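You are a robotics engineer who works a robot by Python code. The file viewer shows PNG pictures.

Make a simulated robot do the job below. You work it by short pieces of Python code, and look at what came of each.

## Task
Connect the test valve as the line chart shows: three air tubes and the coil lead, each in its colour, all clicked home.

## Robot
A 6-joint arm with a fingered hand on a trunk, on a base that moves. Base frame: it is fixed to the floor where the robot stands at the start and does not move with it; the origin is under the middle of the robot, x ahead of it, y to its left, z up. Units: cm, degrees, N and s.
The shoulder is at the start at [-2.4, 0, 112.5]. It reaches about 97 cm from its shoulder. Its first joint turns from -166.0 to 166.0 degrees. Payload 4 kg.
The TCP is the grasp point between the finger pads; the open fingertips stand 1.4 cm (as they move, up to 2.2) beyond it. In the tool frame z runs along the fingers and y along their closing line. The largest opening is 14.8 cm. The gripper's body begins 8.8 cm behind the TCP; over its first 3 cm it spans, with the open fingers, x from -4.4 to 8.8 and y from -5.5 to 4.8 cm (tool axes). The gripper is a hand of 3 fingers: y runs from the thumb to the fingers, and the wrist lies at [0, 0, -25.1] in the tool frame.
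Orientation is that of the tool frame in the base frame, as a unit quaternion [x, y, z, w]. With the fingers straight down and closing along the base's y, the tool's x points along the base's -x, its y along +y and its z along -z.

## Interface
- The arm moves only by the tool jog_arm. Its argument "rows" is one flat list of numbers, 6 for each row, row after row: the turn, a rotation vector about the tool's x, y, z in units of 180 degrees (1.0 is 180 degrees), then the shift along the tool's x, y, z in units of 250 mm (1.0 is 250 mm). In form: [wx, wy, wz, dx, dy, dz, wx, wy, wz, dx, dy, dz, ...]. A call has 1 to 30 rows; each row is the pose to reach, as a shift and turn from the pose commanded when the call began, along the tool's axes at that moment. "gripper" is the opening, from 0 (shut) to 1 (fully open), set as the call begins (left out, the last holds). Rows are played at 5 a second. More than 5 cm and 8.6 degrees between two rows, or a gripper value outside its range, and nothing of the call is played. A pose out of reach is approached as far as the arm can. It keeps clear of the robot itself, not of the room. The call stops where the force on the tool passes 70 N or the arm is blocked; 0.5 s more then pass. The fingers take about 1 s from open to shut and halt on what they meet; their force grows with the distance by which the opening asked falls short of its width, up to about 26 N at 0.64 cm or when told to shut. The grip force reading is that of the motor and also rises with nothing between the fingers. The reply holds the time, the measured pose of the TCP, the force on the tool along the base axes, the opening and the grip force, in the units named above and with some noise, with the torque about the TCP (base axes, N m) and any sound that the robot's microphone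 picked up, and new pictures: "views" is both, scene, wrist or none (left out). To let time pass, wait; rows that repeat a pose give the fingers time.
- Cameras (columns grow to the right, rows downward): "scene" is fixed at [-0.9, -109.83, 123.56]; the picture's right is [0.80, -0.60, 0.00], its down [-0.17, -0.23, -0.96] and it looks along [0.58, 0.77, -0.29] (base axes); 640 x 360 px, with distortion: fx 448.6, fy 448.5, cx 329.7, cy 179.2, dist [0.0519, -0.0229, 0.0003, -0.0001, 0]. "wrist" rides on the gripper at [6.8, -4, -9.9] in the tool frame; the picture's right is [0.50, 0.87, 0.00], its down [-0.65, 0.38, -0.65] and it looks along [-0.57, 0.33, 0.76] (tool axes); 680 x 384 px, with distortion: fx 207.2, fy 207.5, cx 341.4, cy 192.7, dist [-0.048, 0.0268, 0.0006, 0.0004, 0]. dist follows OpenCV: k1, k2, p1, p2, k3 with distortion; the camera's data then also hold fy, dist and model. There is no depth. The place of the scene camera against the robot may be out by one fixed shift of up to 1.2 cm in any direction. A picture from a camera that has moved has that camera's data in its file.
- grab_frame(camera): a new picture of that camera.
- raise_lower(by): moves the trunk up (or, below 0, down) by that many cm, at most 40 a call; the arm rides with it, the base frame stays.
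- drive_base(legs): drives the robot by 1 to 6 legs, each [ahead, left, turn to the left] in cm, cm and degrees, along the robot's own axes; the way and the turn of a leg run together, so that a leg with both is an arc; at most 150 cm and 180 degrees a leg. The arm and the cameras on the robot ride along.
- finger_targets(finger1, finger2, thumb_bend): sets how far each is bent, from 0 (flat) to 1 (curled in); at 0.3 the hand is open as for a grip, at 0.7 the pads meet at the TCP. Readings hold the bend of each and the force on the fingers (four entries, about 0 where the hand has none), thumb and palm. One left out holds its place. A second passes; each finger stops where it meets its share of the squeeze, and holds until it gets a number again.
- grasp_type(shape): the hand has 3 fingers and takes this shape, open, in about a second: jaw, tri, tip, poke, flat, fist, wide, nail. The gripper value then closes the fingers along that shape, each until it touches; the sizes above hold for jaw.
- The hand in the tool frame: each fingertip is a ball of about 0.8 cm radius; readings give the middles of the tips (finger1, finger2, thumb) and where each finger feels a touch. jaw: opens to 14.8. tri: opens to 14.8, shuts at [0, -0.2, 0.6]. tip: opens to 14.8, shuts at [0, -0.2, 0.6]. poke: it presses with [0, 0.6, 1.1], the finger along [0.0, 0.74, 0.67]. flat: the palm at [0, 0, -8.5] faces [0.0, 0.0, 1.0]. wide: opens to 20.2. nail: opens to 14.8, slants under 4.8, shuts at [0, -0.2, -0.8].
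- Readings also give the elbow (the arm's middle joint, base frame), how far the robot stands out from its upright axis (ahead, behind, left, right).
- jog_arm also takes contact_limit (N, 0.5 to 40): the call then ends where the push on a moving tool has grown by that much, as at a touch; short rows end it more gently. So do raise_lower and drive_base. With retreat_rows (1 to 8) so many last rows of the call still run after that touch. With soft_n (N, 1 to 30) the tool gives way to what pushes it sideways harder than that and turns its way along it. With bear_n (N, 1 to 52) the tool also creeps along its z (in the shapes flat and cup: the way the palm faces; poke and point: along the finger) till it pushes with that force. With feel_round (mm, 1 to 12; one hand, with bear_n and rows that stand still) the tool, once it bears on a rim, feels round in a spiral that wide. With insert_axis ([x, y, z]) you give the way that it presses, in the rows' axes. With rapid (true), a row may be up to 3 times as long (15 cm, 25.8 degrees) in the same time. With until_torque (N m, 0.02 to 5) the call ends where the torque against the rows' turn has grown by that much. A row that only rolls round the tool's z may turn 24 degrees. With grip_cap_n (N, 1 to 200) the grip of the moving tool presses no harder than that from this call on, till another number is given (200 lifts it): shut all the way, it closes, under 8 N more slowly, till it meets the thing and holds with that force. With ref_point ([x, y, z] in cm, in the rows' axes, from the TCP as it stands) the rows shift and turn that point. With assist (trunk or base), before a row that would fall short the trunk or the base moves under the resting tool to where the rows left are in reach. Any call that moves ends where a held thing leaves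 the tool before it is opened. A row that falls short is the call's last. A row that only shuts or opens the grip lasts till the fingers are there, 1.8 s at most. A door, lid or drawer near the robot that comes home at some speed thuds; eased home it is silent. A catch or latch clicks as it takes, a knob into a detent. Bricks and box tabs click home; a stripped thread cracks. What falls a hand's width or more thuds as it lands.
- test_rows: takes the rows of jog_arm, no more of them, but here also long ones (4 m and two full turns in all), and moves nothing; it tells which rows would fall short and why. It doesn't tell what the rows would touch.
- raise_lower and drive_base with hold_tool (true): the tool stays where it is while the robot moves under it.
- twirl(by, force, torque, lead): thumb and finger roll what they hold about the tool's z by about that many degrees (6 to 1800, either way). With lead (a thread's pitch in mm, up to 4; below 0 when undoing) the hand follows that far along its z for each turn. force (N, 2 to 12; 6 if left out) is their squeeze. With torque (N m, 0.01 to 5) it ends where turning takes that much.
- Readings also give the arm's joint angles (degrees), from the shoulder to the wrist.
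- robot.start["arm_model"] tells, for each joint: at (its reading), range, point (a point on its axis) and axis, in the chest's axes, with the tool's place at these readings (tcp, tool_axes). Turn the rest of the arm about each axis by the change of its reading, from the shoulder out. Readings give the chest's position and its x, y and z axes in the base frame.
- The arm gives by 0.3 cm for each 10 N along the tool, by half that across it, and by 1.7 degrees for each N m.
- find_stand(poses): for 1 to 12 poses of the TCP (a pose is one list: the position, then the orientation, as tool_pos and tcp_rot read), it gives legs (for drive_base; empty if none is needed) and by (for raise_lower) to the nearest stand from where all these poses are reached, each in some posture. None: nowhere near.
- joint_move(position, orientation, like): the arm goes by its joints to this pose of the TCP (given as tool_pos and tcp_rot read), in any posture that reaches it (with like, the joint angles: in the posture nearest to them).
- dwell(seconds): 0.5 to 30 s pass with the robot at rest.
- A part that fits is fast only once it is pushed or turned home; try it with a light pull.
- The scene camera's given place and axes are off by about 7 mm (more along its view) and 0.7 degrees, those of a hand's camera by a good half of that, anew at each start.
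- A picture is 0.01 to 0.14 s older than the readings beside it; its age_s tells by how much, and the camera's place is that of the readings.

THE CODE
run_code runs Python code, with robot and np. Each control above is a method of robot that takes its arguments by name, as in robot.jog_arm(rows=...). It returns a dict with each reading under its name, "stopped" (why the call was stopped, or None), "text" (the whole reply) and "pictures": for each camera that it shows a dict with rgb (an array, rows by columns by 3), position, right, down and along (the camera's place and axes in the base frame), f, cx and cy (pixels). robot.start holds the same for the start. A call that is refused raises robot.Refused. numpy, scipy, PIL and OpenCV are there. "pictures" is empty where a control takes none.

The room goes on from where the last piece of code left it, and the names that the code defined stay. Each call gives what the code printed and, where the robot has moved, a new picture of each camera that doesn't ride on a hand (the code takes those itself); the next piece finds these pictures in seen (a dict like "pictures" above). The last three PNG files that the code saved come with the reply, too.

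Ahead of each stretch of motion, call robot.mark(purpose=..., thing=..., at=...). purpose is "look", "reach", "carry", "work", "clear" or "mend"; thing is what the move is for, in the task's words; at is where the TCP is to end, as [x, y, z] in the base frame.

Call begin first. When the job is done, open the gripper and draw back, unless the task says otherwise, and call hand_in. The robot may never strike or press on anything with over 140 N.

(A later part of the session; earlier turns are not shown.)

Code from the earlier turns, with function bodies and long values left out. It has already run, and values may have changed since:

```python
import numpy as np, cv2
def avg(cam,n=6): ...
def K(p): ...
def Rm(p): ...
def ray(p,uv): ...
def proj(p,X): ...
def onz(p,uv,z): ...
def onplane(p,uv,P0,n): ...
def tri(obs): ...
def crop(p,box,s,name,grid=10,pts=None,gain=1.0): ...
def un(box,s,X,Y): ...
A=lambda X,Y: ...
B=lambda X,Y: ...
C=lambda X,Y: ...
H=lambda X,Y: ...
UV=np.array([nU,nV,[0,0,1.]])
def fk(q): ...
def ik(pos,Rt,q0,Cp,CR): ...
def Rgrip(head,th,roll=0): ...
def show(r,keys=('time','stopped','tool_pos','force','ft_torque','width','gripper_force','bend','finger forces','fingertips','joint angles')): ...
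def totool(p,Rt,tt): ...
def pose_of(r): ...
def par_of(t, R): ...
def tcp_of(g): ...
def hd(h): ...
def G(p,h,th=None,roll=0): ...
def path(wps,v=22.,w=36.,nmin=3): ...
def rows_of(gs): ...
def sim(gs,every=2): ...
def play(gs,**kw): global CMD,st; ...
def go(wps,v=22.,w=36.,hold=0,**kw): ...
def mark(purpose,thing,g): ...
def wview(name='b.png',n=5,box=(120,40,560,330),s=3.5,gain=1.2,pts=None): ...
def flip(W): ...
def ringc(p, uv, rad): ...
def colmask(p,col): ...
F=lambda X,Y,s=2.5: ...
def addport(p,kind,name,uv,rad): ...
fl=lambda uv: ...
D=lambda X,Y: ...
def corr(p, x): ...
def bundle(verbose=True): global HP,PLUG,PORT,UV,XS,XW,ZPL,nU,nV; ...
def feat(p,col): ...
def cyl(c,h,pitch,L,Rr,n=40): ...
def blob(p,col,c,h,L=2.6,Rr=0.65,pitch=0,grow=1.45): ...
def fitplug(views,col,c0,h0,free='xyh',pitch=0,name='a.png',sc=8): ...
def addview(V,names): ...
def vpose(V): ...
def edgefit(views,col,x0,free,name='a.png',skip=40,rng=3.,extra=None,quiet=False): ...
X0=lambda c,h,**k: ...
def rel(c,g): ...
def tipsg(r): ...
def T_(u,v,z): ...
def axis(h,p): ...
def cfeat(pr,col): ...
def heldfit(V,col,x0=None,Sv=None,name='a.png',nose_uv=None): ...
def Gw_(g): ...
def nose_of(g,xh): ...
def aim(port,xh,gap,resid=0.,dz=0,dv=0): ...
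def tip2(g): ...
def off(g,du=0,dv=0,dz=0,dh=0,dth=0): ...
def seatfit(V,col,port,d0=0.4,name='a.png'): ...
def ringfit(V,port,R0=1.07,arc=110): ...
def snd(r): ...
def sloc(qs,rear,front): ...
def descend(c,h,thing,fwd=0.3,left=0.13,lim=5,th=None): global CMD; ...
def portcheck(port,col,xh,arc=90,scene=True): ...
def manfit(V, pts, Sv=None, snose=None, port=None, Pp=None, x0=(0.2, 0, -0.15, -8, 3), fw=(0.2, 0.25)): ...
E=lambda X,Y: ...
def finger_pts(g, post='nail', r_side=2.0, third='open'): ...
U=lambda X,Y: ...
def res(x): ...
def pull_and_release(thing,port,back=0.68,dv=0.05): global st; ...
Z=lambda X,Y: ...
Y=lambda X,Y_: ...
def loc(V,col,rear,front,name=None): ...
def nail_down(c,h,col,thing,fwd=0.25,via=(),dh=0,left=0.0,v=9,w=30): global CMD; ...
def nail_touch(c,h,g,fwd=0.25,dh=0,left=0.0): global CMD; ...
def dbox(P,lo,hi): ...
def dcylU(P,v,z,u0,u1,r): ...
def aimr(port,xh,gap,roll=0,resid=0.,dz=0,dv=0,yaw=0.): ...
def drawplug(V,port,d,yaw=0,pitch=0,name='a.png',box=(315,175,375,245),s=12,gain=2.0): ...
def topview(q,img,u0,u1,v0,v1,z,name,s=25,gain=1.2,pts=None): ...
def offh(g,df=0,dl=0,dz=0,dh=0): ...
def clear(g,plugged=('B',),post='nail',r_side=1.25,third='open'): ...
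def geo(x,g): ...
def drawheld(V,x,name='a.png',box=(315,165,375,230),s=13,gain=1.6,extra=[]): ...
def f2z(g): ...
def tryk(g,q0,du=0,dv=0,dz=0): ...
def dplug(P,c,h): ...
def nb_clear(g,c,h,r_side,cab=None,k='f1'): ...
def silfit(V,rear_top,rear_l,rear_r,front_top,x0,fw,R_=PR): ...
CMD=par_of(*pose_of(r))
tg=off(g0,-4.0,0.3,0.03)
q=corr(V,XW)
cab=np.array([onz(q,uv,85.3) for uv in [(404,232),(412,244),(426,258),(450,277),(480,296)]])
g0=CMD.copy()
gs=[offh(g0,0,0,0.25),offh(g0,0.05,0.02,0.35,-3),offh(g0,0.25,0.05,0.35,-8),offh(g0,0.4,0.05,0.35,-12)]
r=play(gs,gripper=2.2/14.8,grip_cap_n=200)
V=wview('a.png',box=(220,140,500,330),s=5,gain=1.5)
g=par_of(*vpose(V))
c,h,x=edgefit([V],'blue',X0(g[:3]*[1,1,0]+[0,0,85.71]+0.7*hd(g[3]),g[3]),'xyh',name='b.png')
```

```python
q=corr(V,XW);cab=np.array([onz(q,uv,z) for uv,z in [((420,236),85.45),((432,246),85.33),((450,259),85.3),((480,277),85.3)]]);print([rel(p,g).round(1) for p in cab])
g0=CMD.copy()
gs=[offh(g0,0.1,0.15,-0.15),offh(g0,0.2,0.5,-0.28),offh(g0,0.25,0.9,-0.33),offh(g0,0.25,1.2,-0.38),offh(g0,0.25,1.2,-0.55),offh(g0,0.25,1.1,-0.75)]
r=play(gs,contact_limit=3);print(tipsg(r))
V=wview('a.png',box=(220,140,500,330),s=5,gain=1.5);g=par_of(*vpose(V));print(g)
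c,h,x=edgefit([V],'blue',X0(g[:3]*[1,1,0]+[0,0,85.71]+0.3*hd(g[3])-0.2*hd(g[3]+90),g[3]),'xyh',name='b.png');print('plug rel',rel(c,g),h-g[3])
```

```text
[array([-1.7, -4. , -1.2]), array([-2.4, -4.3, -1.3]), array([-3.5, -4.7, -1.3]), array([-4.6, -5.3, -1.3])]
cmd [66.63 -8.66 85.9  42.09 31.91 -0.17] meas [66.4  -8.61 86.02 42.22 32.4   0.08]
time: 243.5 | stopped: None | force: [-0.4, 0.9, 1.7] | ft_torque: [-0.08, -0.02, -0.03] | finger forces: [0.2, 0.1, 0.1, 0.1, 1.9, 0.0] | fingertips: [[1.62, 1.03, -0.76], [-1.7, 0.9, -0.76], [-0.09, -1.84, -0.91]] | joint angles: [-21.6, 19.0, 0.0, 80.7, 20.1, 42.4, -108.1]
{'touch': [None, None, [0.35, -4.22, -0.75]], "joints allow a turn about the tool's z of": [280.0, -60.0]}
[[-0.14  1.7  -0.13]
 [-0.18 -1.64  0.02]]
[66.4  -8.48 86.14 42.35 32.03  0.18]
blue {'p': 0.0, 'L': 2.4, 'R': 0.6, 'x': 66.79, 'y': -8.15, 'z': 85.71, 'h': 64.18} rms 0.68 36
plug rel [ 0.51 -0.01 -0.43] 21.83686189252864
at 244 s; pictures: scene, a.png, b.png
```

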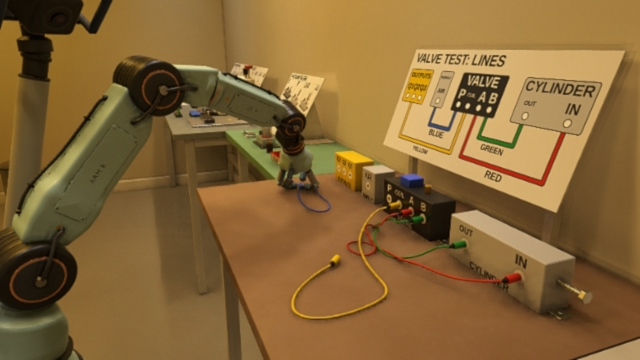

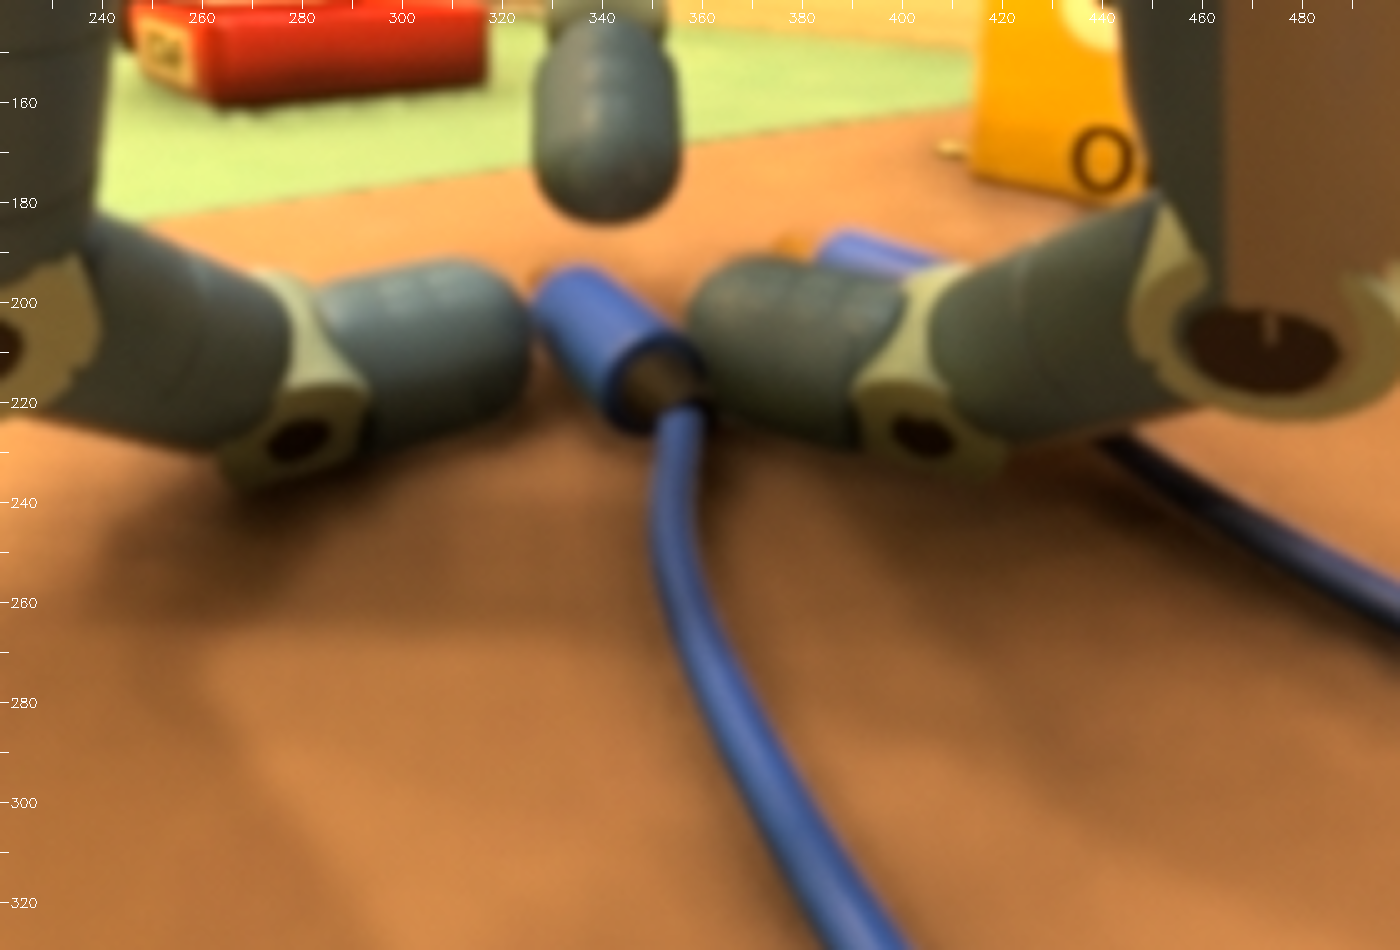

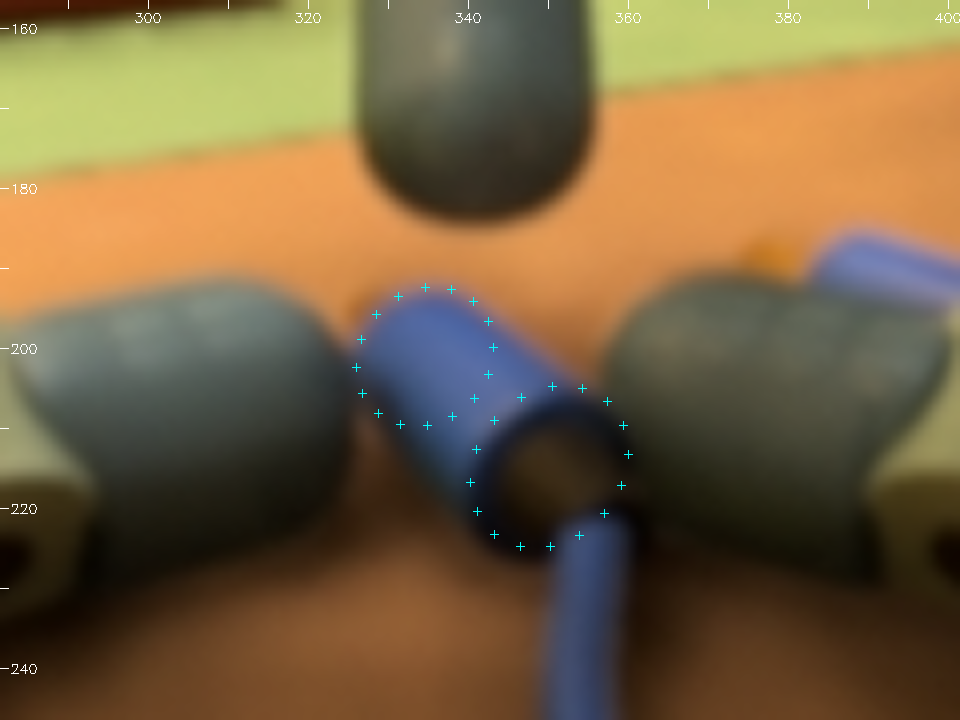

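```python
g0=CMD.copy()
gs=[offh(g0,0.03,0,0.25,3),offh(g0,0.1,-0.08,0.3,8),offh(g0,0.17,-0.13,0.25,13),offh(g0,0.2,-0.15,0.08,15)]
r=play(gs);print(tipsg(r))
V=wview('a.png',box=(220,140,500,330),s=5,gain=1.5);g=par_of(*vpose(V));print(g)
c,h,x=edgefit([V],'blue',X0(c,h),'xyh',name='b.png');print('plug rel',rel(c,g),h-g[3])
```

```text
cmd [66.88 -8.63 85.98 57.09 31.91 -0.17] meas [66.82 -8.36 85.95 57.15 32.3  -0.27]
time: 245.2 | stopped: None | force: [-0.7, -0.6, 0.9] | ft_torque: [-0.03, -0.03, -0.04] | finger forces: [0.1, 0.1, 0.0, 0.0, 1.2, 0.1] | fingertips: [[1.62, 1.03, -0.76], [-1.7, 0.9, -0.76], [-0.1, -1.94, -0.75]] | joint angles: [-19.3, 22.9, 0.0, 73.6, 26.2, 52.7, -125.8]
{'touch': [None, None, [0.3, -4.29, -0.7]], "joints allow a turn about the tool's z of": [290.0, -40.0]}
[[-0.14  1.7  -0.13]
 [-0.13 -1.73 -0.14]]
[66.82 -8.37 86.19 57.06 32.12 -0.06]
blue {'p': 0.0, 'L': 2.4, 'R': 0.6, 'x': 66.79, 'y': -8.13, 'z': 85.71, 'h': 65.5} rms 0.43 39
plug rel [ 0.19  0.15 -0.48] 8.444397729579151
at 245 s; pictures: scene, a.png, b.png
```

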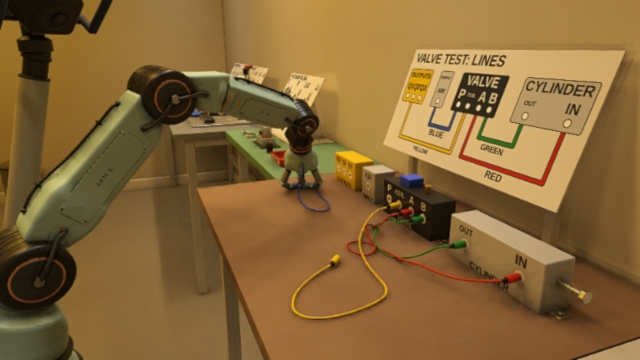

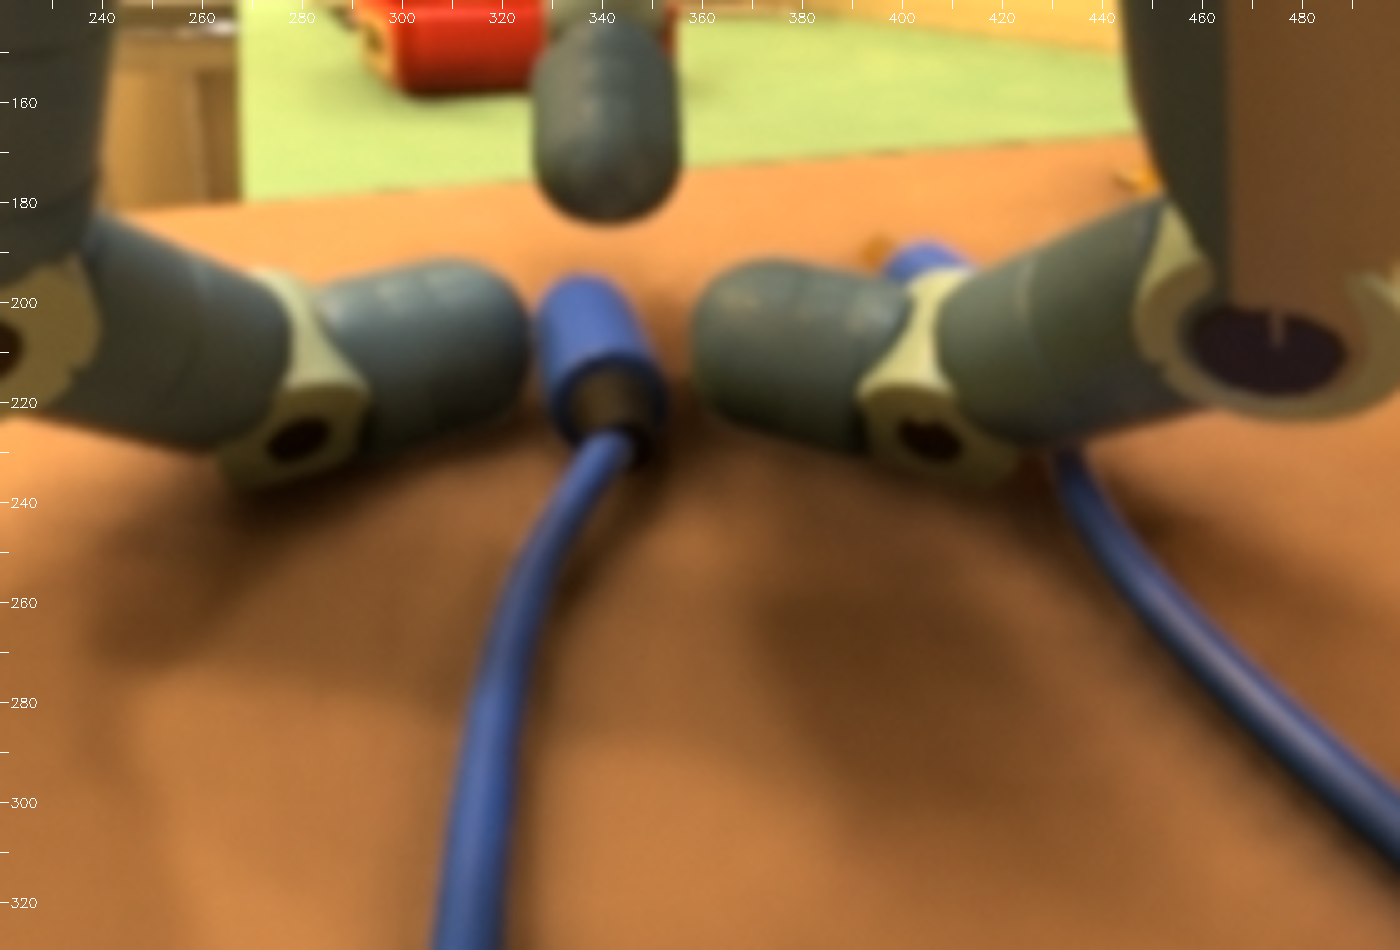

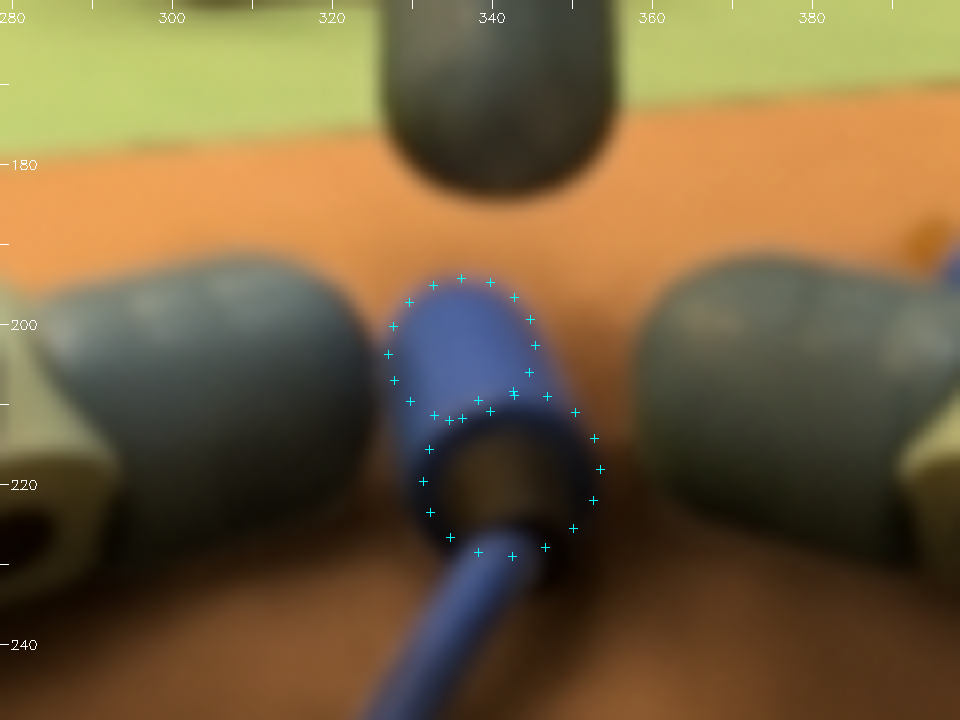

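```python
g0=CMD.copy()
mark('reach','blue tube plug',offh(g0,-0.45,0.05,-0.2,4))
r=play([offh(g0,-0.25,0.03,0.05,2),offh(g0,-0.45,0.06,0.02,4)])
g0=CMD.copy()
gs=[offh(g0,0,0,-d) for d in (0.1,0.17,0.22,0.25,0.25)]
r=play(gs,gripper=0.8/14.8,grip_cap_n=15);show(r,('width','gripper_force','bend'));print(tipsg(r))
V=wview('a.png',box=(250,150,450,270),s=6,gain=1.5);print(par_of(*vpose(V)))
```

```text
cmd [66.58 -8.98 86.   61.09 31.91 -0.17] meas [66.47 -8.73 86.07 60.93 32.34  0.07]
time: 246.2 | stopped: None | force: [-0.7, 0.5, 1.6] | ft_torque: [-0.05, -0.07, 0.02] | finger forces: [0.0, 0.1, 0.0, 0.1, 2.2, 0.0] | fingertips: [[1.62, 1.03, -0.76], [-1.7, 0.9, -0.76], [-0.1, -1.94, -0.75]] | joint angles: [-18.3, 23.4, 0.0, 72.6, 27.5, 55.6, -130.1]
{'touch': [None, None, [0.42, -4.2, -0.66]], "joints allow a turn about the tool's z of": [300.0, -40.0]}
cmd [66.58 -8.98 85.75 61.09 31.91 -0.17] meas [66.32 -8.85 85.78 60.71 32.25  0.22]
time: 248.1 | stopped: None | force: [0.1, 0.1, 1.8] | ft_torque: [-0.07, 0.0, 0.01] | finger forces: [10.8, 10.8, 0.0, 0.1, 11.0, 0.0] | fingertips: [[1.2, 0.65, -0.83], [-0.96, 0.55, -0.96], [-0.01, -1.4, -0.91]] | joint angles: [-18.3, 23.6, 0.0, 72.6, 27.6, 55.5, -130.1]
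{'touch': [[0.98, 0.09, -0.35], [-0.45, 0.33, -0.3], [0.36, -0.89, -0.43]], "joints allow a turn about the tool's z of": [300.0, -40.0]}
width: 1.32 | gripper_force: 15.1 | bend: [0.72, 0.74, 0.6]
{'touch': [[0.98, 0.09, -0.35], [-0.45, 0.33, -0.3], [0.36, -0.89, -0.43]], "joints allow a turn about the tool's z of": [300.0, -40.0]}
[[-0.03  1.16  0.02]
 [-0.05 -1.22  0.1 ]]
[66.48 -8.7  85.98 60.82 32.1   0.23]
at 248 s; pictures: scene, a.png
```

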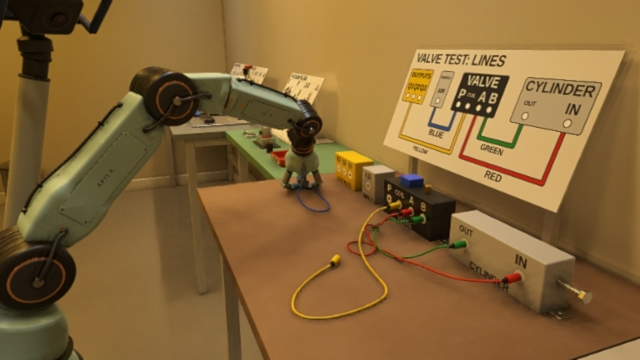

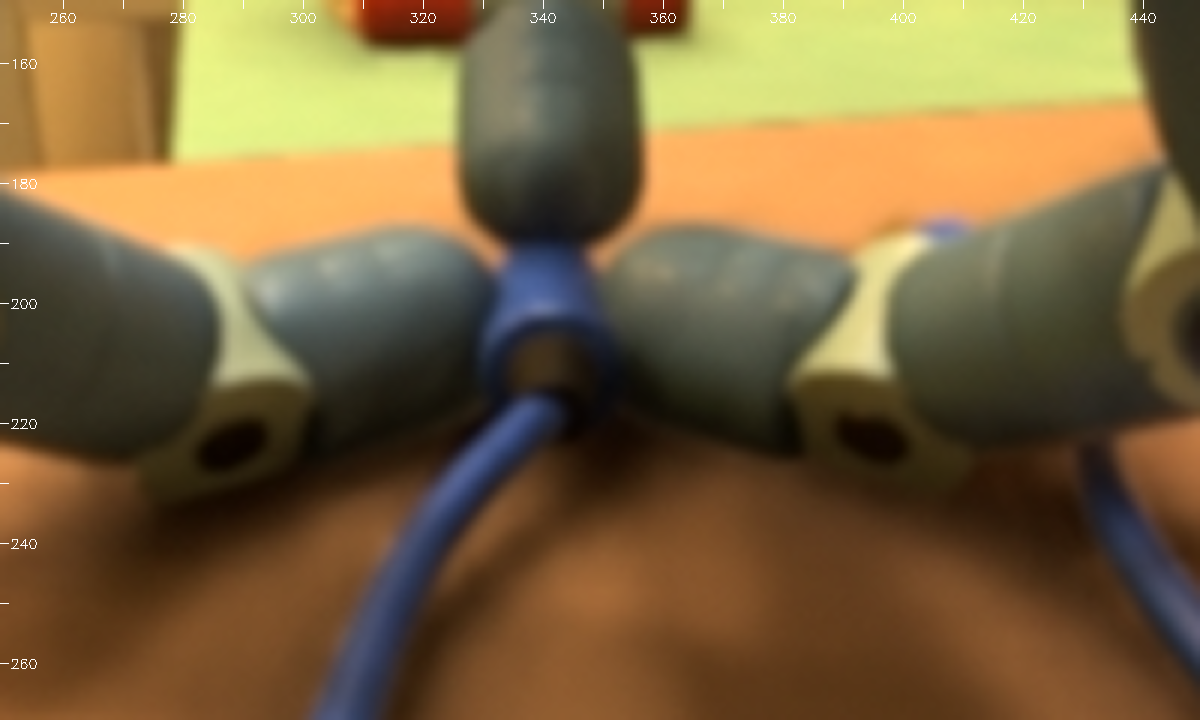

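```python
g0=CMD.copy()
r=play([offh(g0,0,0,-0.04),offh(g0,0,0,-0.05)],grip_cap_n=18.5);show(r,('width','gripper_force','bend'));print(tipsg(r))
assert r['stopped'] is None and r['finger forces'][0]>9 and r['finger forces'][4]>9
r=robot.finger_targets(finger2=0.0);st=r;show(r,('time','bend','finger forces','fingertips','force'))
g0=CMD.copy()
tg=off(g0,dz=2.5)
mark('carry','blue tube plug',tg)
r=play([off(g0,dz=d) for d in (0.2,0.6,1.2,1.9,2.5)],grip_cap_n=200);show(r,('bend','gripper_force'));print(tipsg(r))
V=wview('b.png')
crop(V,(315,165,365,228),16,'a.png',gain=1.3,grid=5)
```

```text
cmd [66.58 -8.98 85.7  61.09 31.91 -0.17] meas [66.25 -8.94 85.96 60.71 32.1   0.22]
time: 248.8 | stopped: None | force: [2.2, 0.0, 3.6] | ft_torque: [-0.05, 0.05, -0.03] | finger forces: [14.8, 13.8, 0.0, 0.0, 14.3, 0.0] | fingertips: [[1.2, 0.65, -0.83], [-0.97, 0.49, -0.96], [-0.01, -1.4, -0.91]] | joint angles: [-18.3, 23.4, 0.0, 72.8, 27.6, 55.4, -130.1]
{'touch': [[1.04, 0.09, -0.34], [-0.5, 0.27, -0.4], [0.39, -0.93, -0.37]], "joints allow a turn about the tool's z of": [300.0, -40.0]}
width: 1.28 | gripper_force: 18.5 | bend: [0.72, 0.74, 0.6]
{'touch': [[1.04, 0.09, -0.34], [-0.5, 0.27, -0.4], [0.39, -0.93, -0.37]], "joints allow a turn about the tool's z of": [300.0, -40.0]}
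[[-0.03  1.16  0.02]
 [-0.05 -1.22  0.1 ]]
time: 250.1 | bend: [0.73, 0.51, 0.61] | finger forces: [14.0, 0.1, 0.1, 0.0, 16.4, 0.0] | fingertips: [[0.84, 0.99, -1.04], [-3.99, 2.18, 0.03], [-0.01, -1.13, -1.01]] | force: [-0.6, 0.2, 0.9]
{'mean force': [-0.05, -0.08, 1.49], 'touch': [[0.61, 0.36, -0.74], None, [0.23, -0.73, -0.71]]}
cmd [66.58 -8.98 88.2  61.09 31.91 -0.17] meas [66.47 -8.8  88.22 60.71 32.25  0.22]
time: 251.5 | stopped: None | force: [0.5, -0.8, 0.3] | ft_torque: [-0.04, -0.01, 0.02] | finger forces: [15.8, 0.1, 0.0, 0.0, 15.6, 0.0] | fingertips: [[0.94, 0.85, -0.95], [-7.14, 4.17, -0.15], [-0.01, -1.13, -1.01]] | joint angles: [-18.5, 22.7, 0.0, 70.1, 26.5, 58.4, -128.0]
{'touch': [[0.69, 0.4, -0.83], None, [0.13, -0.68, -0.76]], "joints allow a turn about the tool's z of": [300.0, -40.0]}
bend: [0.73, 0.3, 0.61] | gripper_force: 16.0
{'touch': [[0.69, 0.4, -0.83], None, [0.13, -0.68, -0.76]], "joints allow a turn about the tool's z of": [300.0, -40.0]}
[[ 0.18  1.21  0.29]
 [ 0.01 -0.98  0.25]]
at 252 s; pictures: scene, b.png, a.png
```

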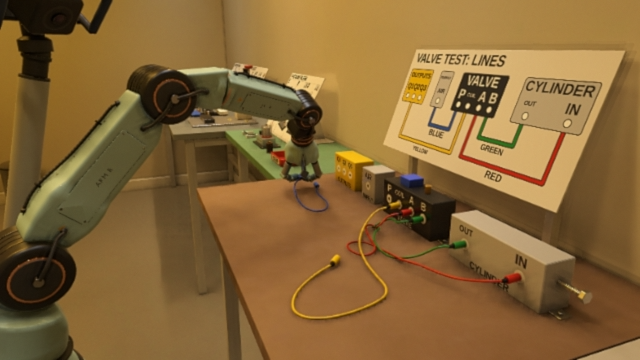

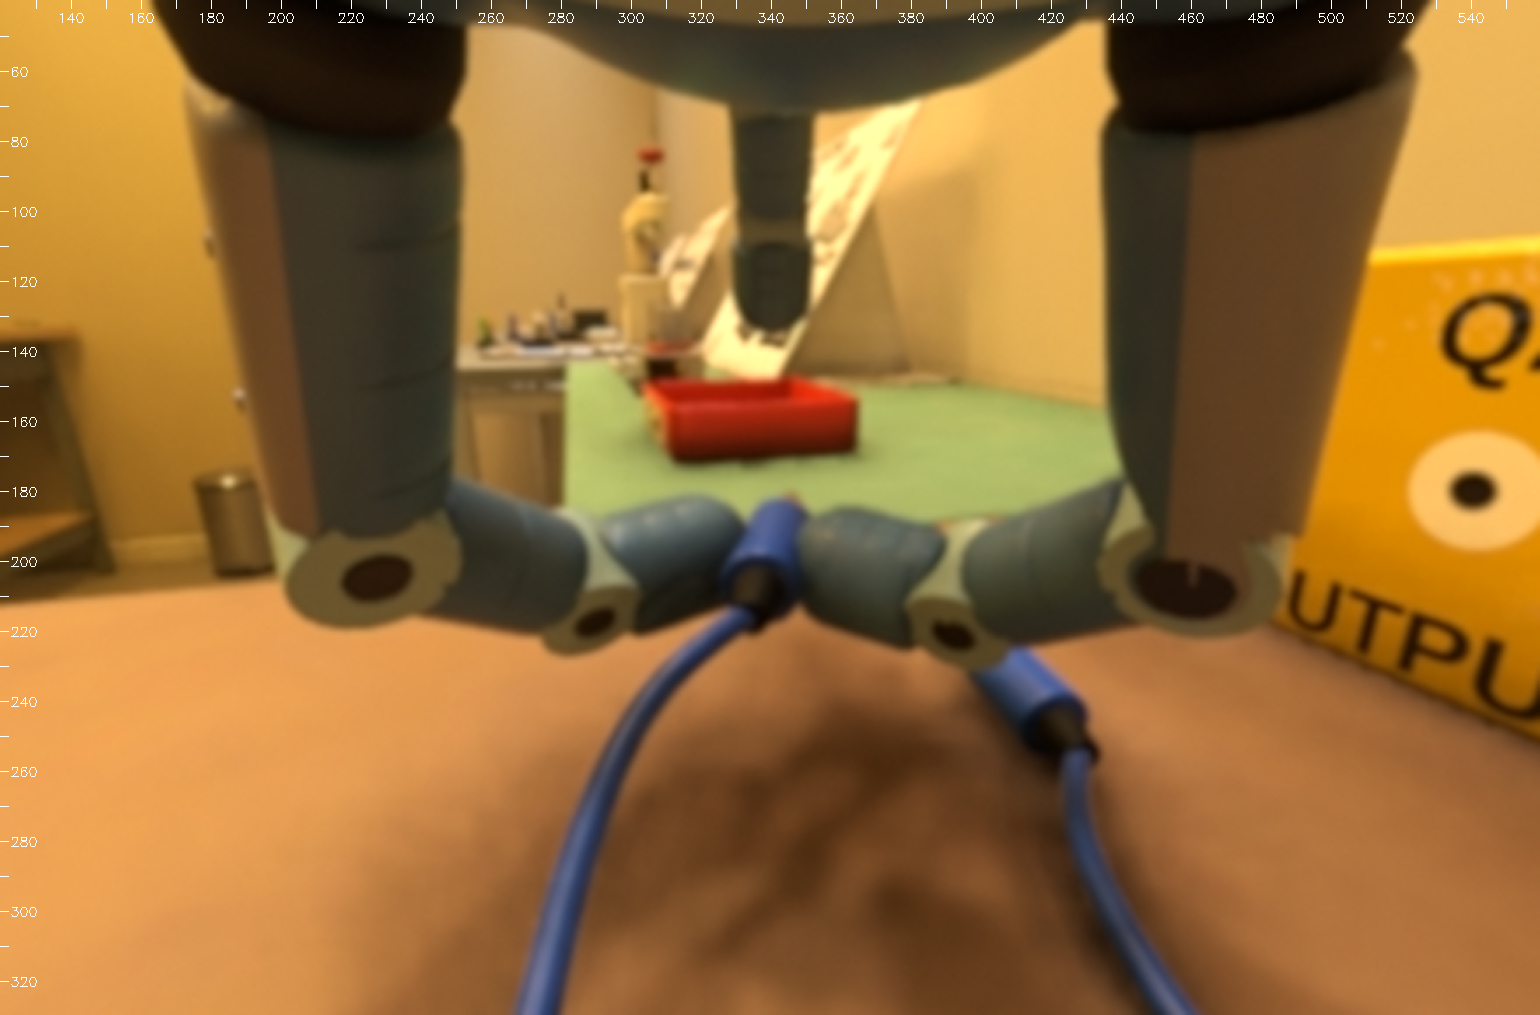

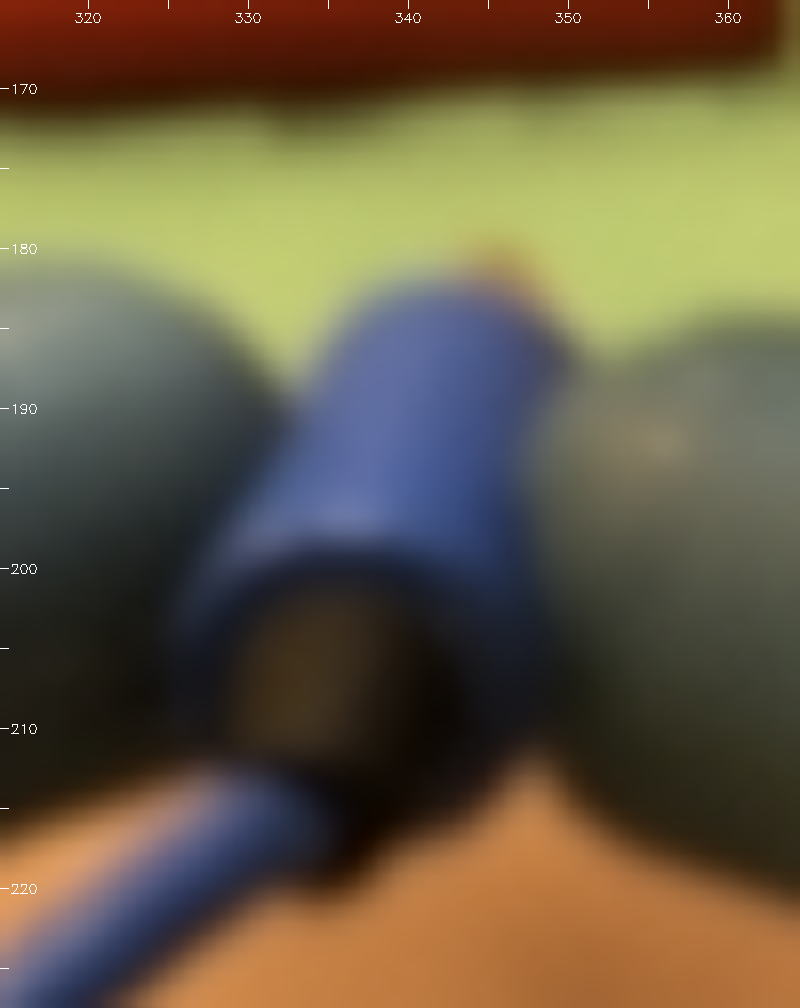

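```python
xh,e=manfit(V,[np.array([336.3,198.2]),np.array([342.3,181.8]),np.array([345.3,180.0])],Pp=PORT['P'],x0=(0.5,0,0.1,-10,7),fw=(0.5,0.05))
for roll in (-8,-12,-16,-20):
    print(roll,aimr('P',xh,0,roll,3)[3:5].round(1),[clear(aimr('P',xh,gap,roll,3),('COIL',)) for gap in (0.4,-1.35)])
ga=aimr('P',xh,2.6,-16,resid=4,dz=1.3)
mark('carry','blue tube plug',ga)
r=robot.finger_targets(finger2=0.0);st=r;show(r,('time','bend','finger forces','fingertips'))
wps=[np.r_[T_(65,3,91.8),42,32,-2],np.r_[T_(65.5,-9,93),14,30,-8],np.r_[T_(69.5,-18.3,92.5),-3,28,-14],ga]
gs=path(wps,v=13,w=36);print(len(gs));sim(gs,3);print([clear(g_,('A','COIL')) for g_ in gs[-6:]])
r=play(gs);show(r,('bend','gripper_force'));print(tipsg(r))
if r['bend'][1]>0.08:
    r=robot.finger_targets(finger2=0.0);st=r;show(r,('time','bend','finger forces','fingertips'))
V=wview('c.png',n=8);g=par_of(*vpose(V));Pp=ringfit(V,'P',arc=100);n,a=nose_of(g,xh);print(g,UV@(n-Pp),UV@a)
crop(V,(315,165,365,228),16,'a.png',gain=1.8,grid=5,pts=proj(corr(V,XW),[Pp,n]))
```

```text
in hand [ 0.5   0.1   0.15 -9.52  6.67] res [-0.2  0.1  0.5 -0.2 -0.4  0.1  0. ] nose-port [-11.45  30.9   -0.31]
-8 [-6.1 27. ] [{'th-COIL': 0.47, 'th-COILt': 0.17, 'f2-box': 0.88}, {'th-box': 0.66, 'th-COIL': -0.2, 'th-COILt': 0.22}]
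-12 [-6.7 26.4] [{'th-COIL': 0.6, 'th-COILt': 0.39, 'f2-box': 0.74}, {'th-box': 0.68, 'th-COIL': -0.01, 'th-COILt': 0.46}]
-16 [-7.3 25.9] [{'th-COIL': 0.75, 'th-COILt': 0.6, 'f2-box': 0.59}, {'th-box': 0.69, 'th-COIL': 0.16, 'th-COILt': 0.7}]
-20 [-7.9 25.4] [{'th-COILt': 0.8, 'f2-box': 0.42}, {'th-box': 0.7, 'th-COIL': 0.36, 'f2-box': 0.9}]
time: 252.5 | bend: [0.73, 0.15, 0.94] | finger forces: [16.7, 0.0, 0.1, 0.0, 15.2, 0.0] | fingertips: [[0.94, 0.85, -0.95], [-8.55, 4.96, -0.59], [0.01, -1.13, -1.2]]
{'mean force': [-0.21, -0.1, -0.19], 'touch': [[0.67, 0.45, -0.81], None, [0.19, -0.66, -0.92]]}
17
0 [66.5 -9.1 88.3 60.6 31.9 -0.2] [ -18.   23.    0.   70.   26.   58. -128.] 0.0
3 [ 64.1 -12.4  91.4  45.4  32.   -1.6] [ -18.   13.    0.   81.   21.   49. -114.] 0.0
6 [ 61.9 -19.4  92.7  26.1  31.2  -4.9] [-15.   5.   0.  91.   8.  41. -92.] 0.0
9 [ 61.2 -26.9  93.   10.7  29.7  -9. ] [-12.   3.   0.  92.  -5.  40. -73.] 0.0
12 [ 62.4 -34.4  92.6  -1.8  28.2 -13.5] [ -7.   7.   0.  87. -16.  43. -60.] 0.0
15 [ 66.  -37.6  90.4  -7.2  27.  -15.9] [ -6.  16.   0.  77. -21.  47. -54.] 0.0
16 [ 66.1 -37.7  90.3  -7.3  26.9 -16. ] [ -6.  16.   0.  77. -21.  47. -54.] 0.0
[{}, {}, {}, {}, {}, {}]
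cmd [ 66.11 -37.69  90.32  -7.26  26.93 -16.  ] meas [ 66.   -37.56  90.01  -7.17  26.77 -15.72]
time: 256.3 | stopped: None | force: [-0.2, 0.1, -0.3] | ft_torque: [0.0, -0.01, 0.02] | finger forces: [14.9, 0.0, 0.0, 0.1, 14.5, 0.1] | fingertips: [[0.94, 0.85, -0.95], [-8.75, 5.12, -0.69], [0.01, -1.13, -1.2]] | joint angles: [-6.3, 15.5, 0.0, 77.8, -21.2, 46.7, -53.4]
{'touch': [[0.72, 0.44, -0.61], None, [0.34, -0.75, -0.69]], "joints allow a turn about the tool's z of": [220.0, -120.0]}
bend: [0.73, 0.13, 0.98] | gripper_force: 14.5
{'touch': [[0.72, 0.44, -0.61], None, [0.34, -0.75, -0.69]], "joints allow a turn about the tool's z of": [220.0, -120.0]}
[[ 0.18  1.21  0.29]
 [-0.1  -0.97  0.41]]
time: 257.3 | bend: [0.73, 0.0, 1.0] | finger forces: [15.1, 0.0, 0.1, 0.0, 14.4, 0.1] | fingertips: [[0.94, 0.85, -0.95], [-9.84, 5.66, -1.36], [0.01, -1.13, -1.2]]
{'mean force': [0.13, -0.31, -0.11], 'touch': [[0.7, 0.44, -0.72], None, [0.28, -0.73, -0.78]]}
P ring at [-19.63  89.36] was [-19.72  89.27] rms 0.015 20
[ 66.04 -37.54  90.14  -7.11  26.7  -15.69] [-2.7   0.04  1.02] [1.   0.   0.07]
at 258 s; pictures: scene, c.png, a.png
```

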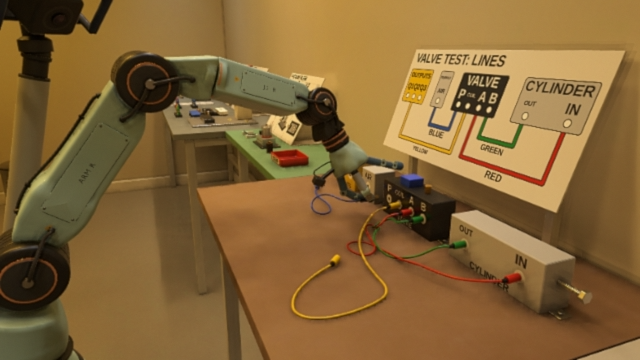

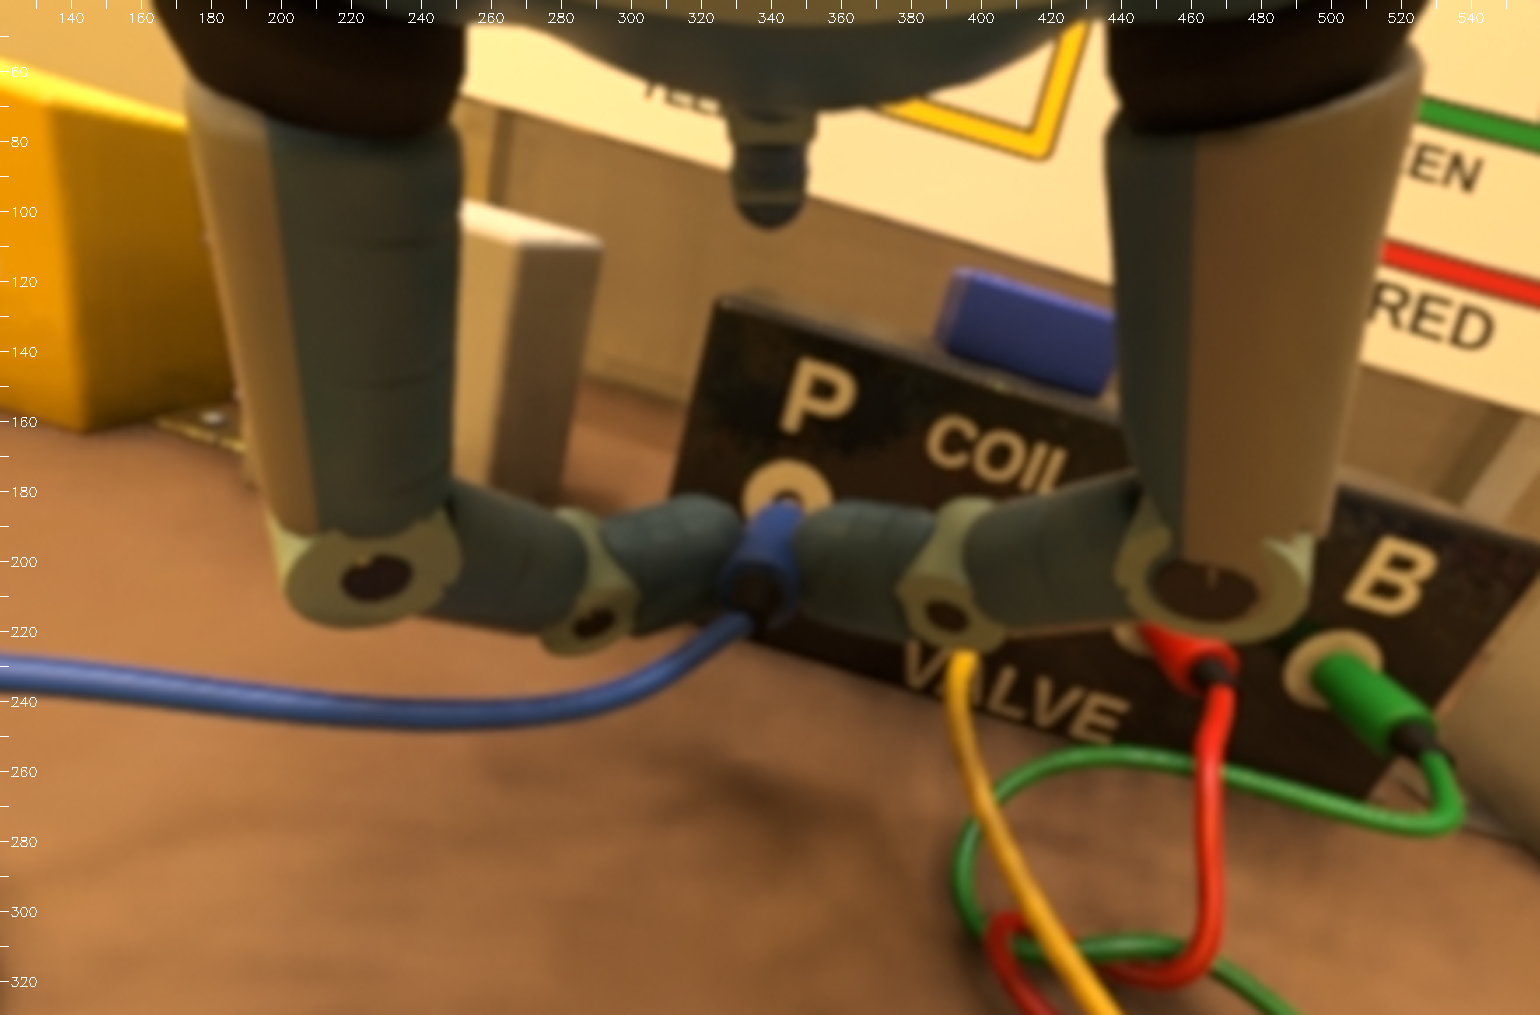

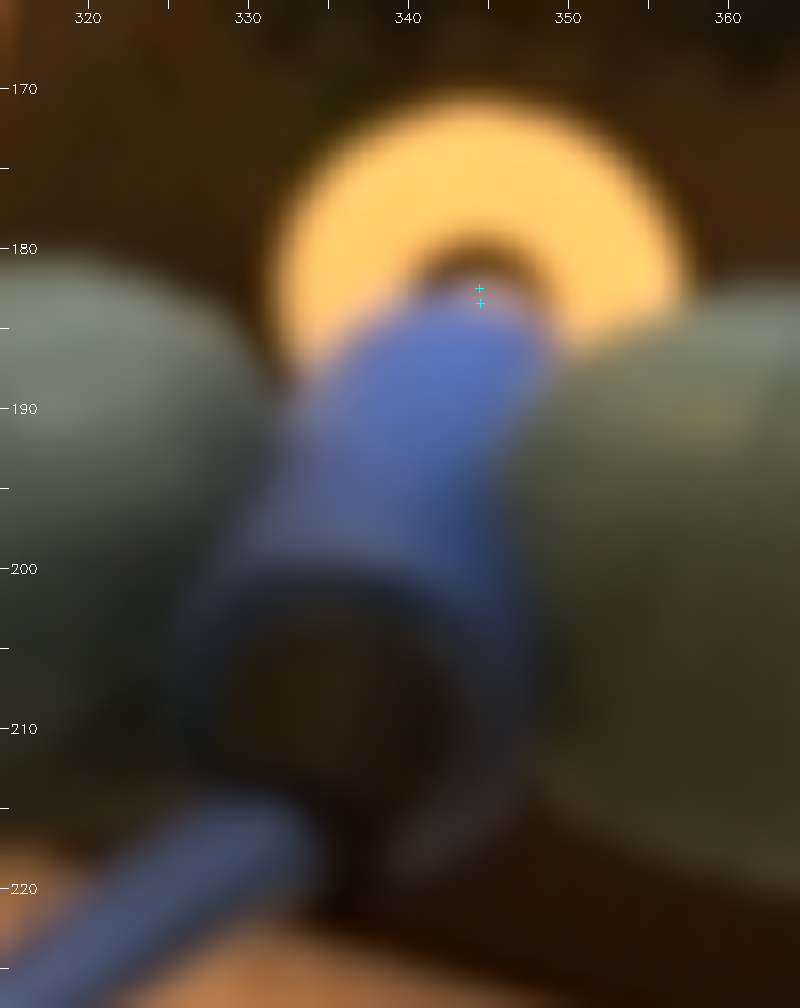

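```python
xh=np.array([0.5,0.12,0.07,-9.7,7.0]);PORT['P']=Pp.copy()
offs=CMD[:3]-g[:3];print(offs)
g1=aimr('P',xh,0.3,-17,resid=1.5,dz=0.05);g1[:3]+=offs
gm=aimr('P',xh,1.3,-16.5,resid=3,dz=0.4);gm[:3]+=offs
print(clear(g1,('COIL',)))
mark('carry','blue tube plug',g1)
r=go([gm,g1],v=3.5,w=15);print(tipsg(r),r['bend'])
V=wview('c.png',n=8);g=par_of(*vpose(V));Pp=ringfit(V,'P',arc=70)
n,a=nose_of(g,xh);print(g,UV@(n-Pp),UV@a)
crop(V,(315,165,365,228),16,'a.png',gain=1.8,grid=5,pts=proj(corr(V,XW),[Pp,n]))
```

```text
[ 0.07 -0.15  0.17]
{'f2-box': 0.85}
cmd [ 68.44 -38.32  89.55  -7.37  23.91 -17.  ] meas [ 68.22 -38.12  89.45  -7.35  24.06 -16.73]
time: 259.5 | stopped: None | force: [-0.2, 0.4, 0.8] | ft_torque: [0.0, -0.04, 0.01] | finger forces: [15.1, 0.0, 0.0, 0.0, 14.5, 0.0] | fingertips: [[0.94, 0.85, -0.95], [-9.84, 5.66, -1.36], [0.01, -1.13, -1.2]] | joint angles: [-6.6, 21.5, 0.0, 68.4, -21.2, 53.1, -54.4]
{'touch': [[0.74, 0.38, -0.65], None, [0.25, -0.69, -0.85]], "joints allow a turn about the tool's z of": [220.0, -110.0]}
[[ 0.18  1.21  0.29]
 [-0.1  -0.97  0.41]] [0.73, 0.0, 1.0]
P ring at [-19.65  89.32] was [-19.63  89.36] rms 0.007 23
[ 68.3  -38.1   89.39  -7.39  23.9  -16.81] [-0.39  0.07  0.1 ] [ 1.   -0.    0.03]
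at 260 s; pictures: scene, c.png, a.png
```

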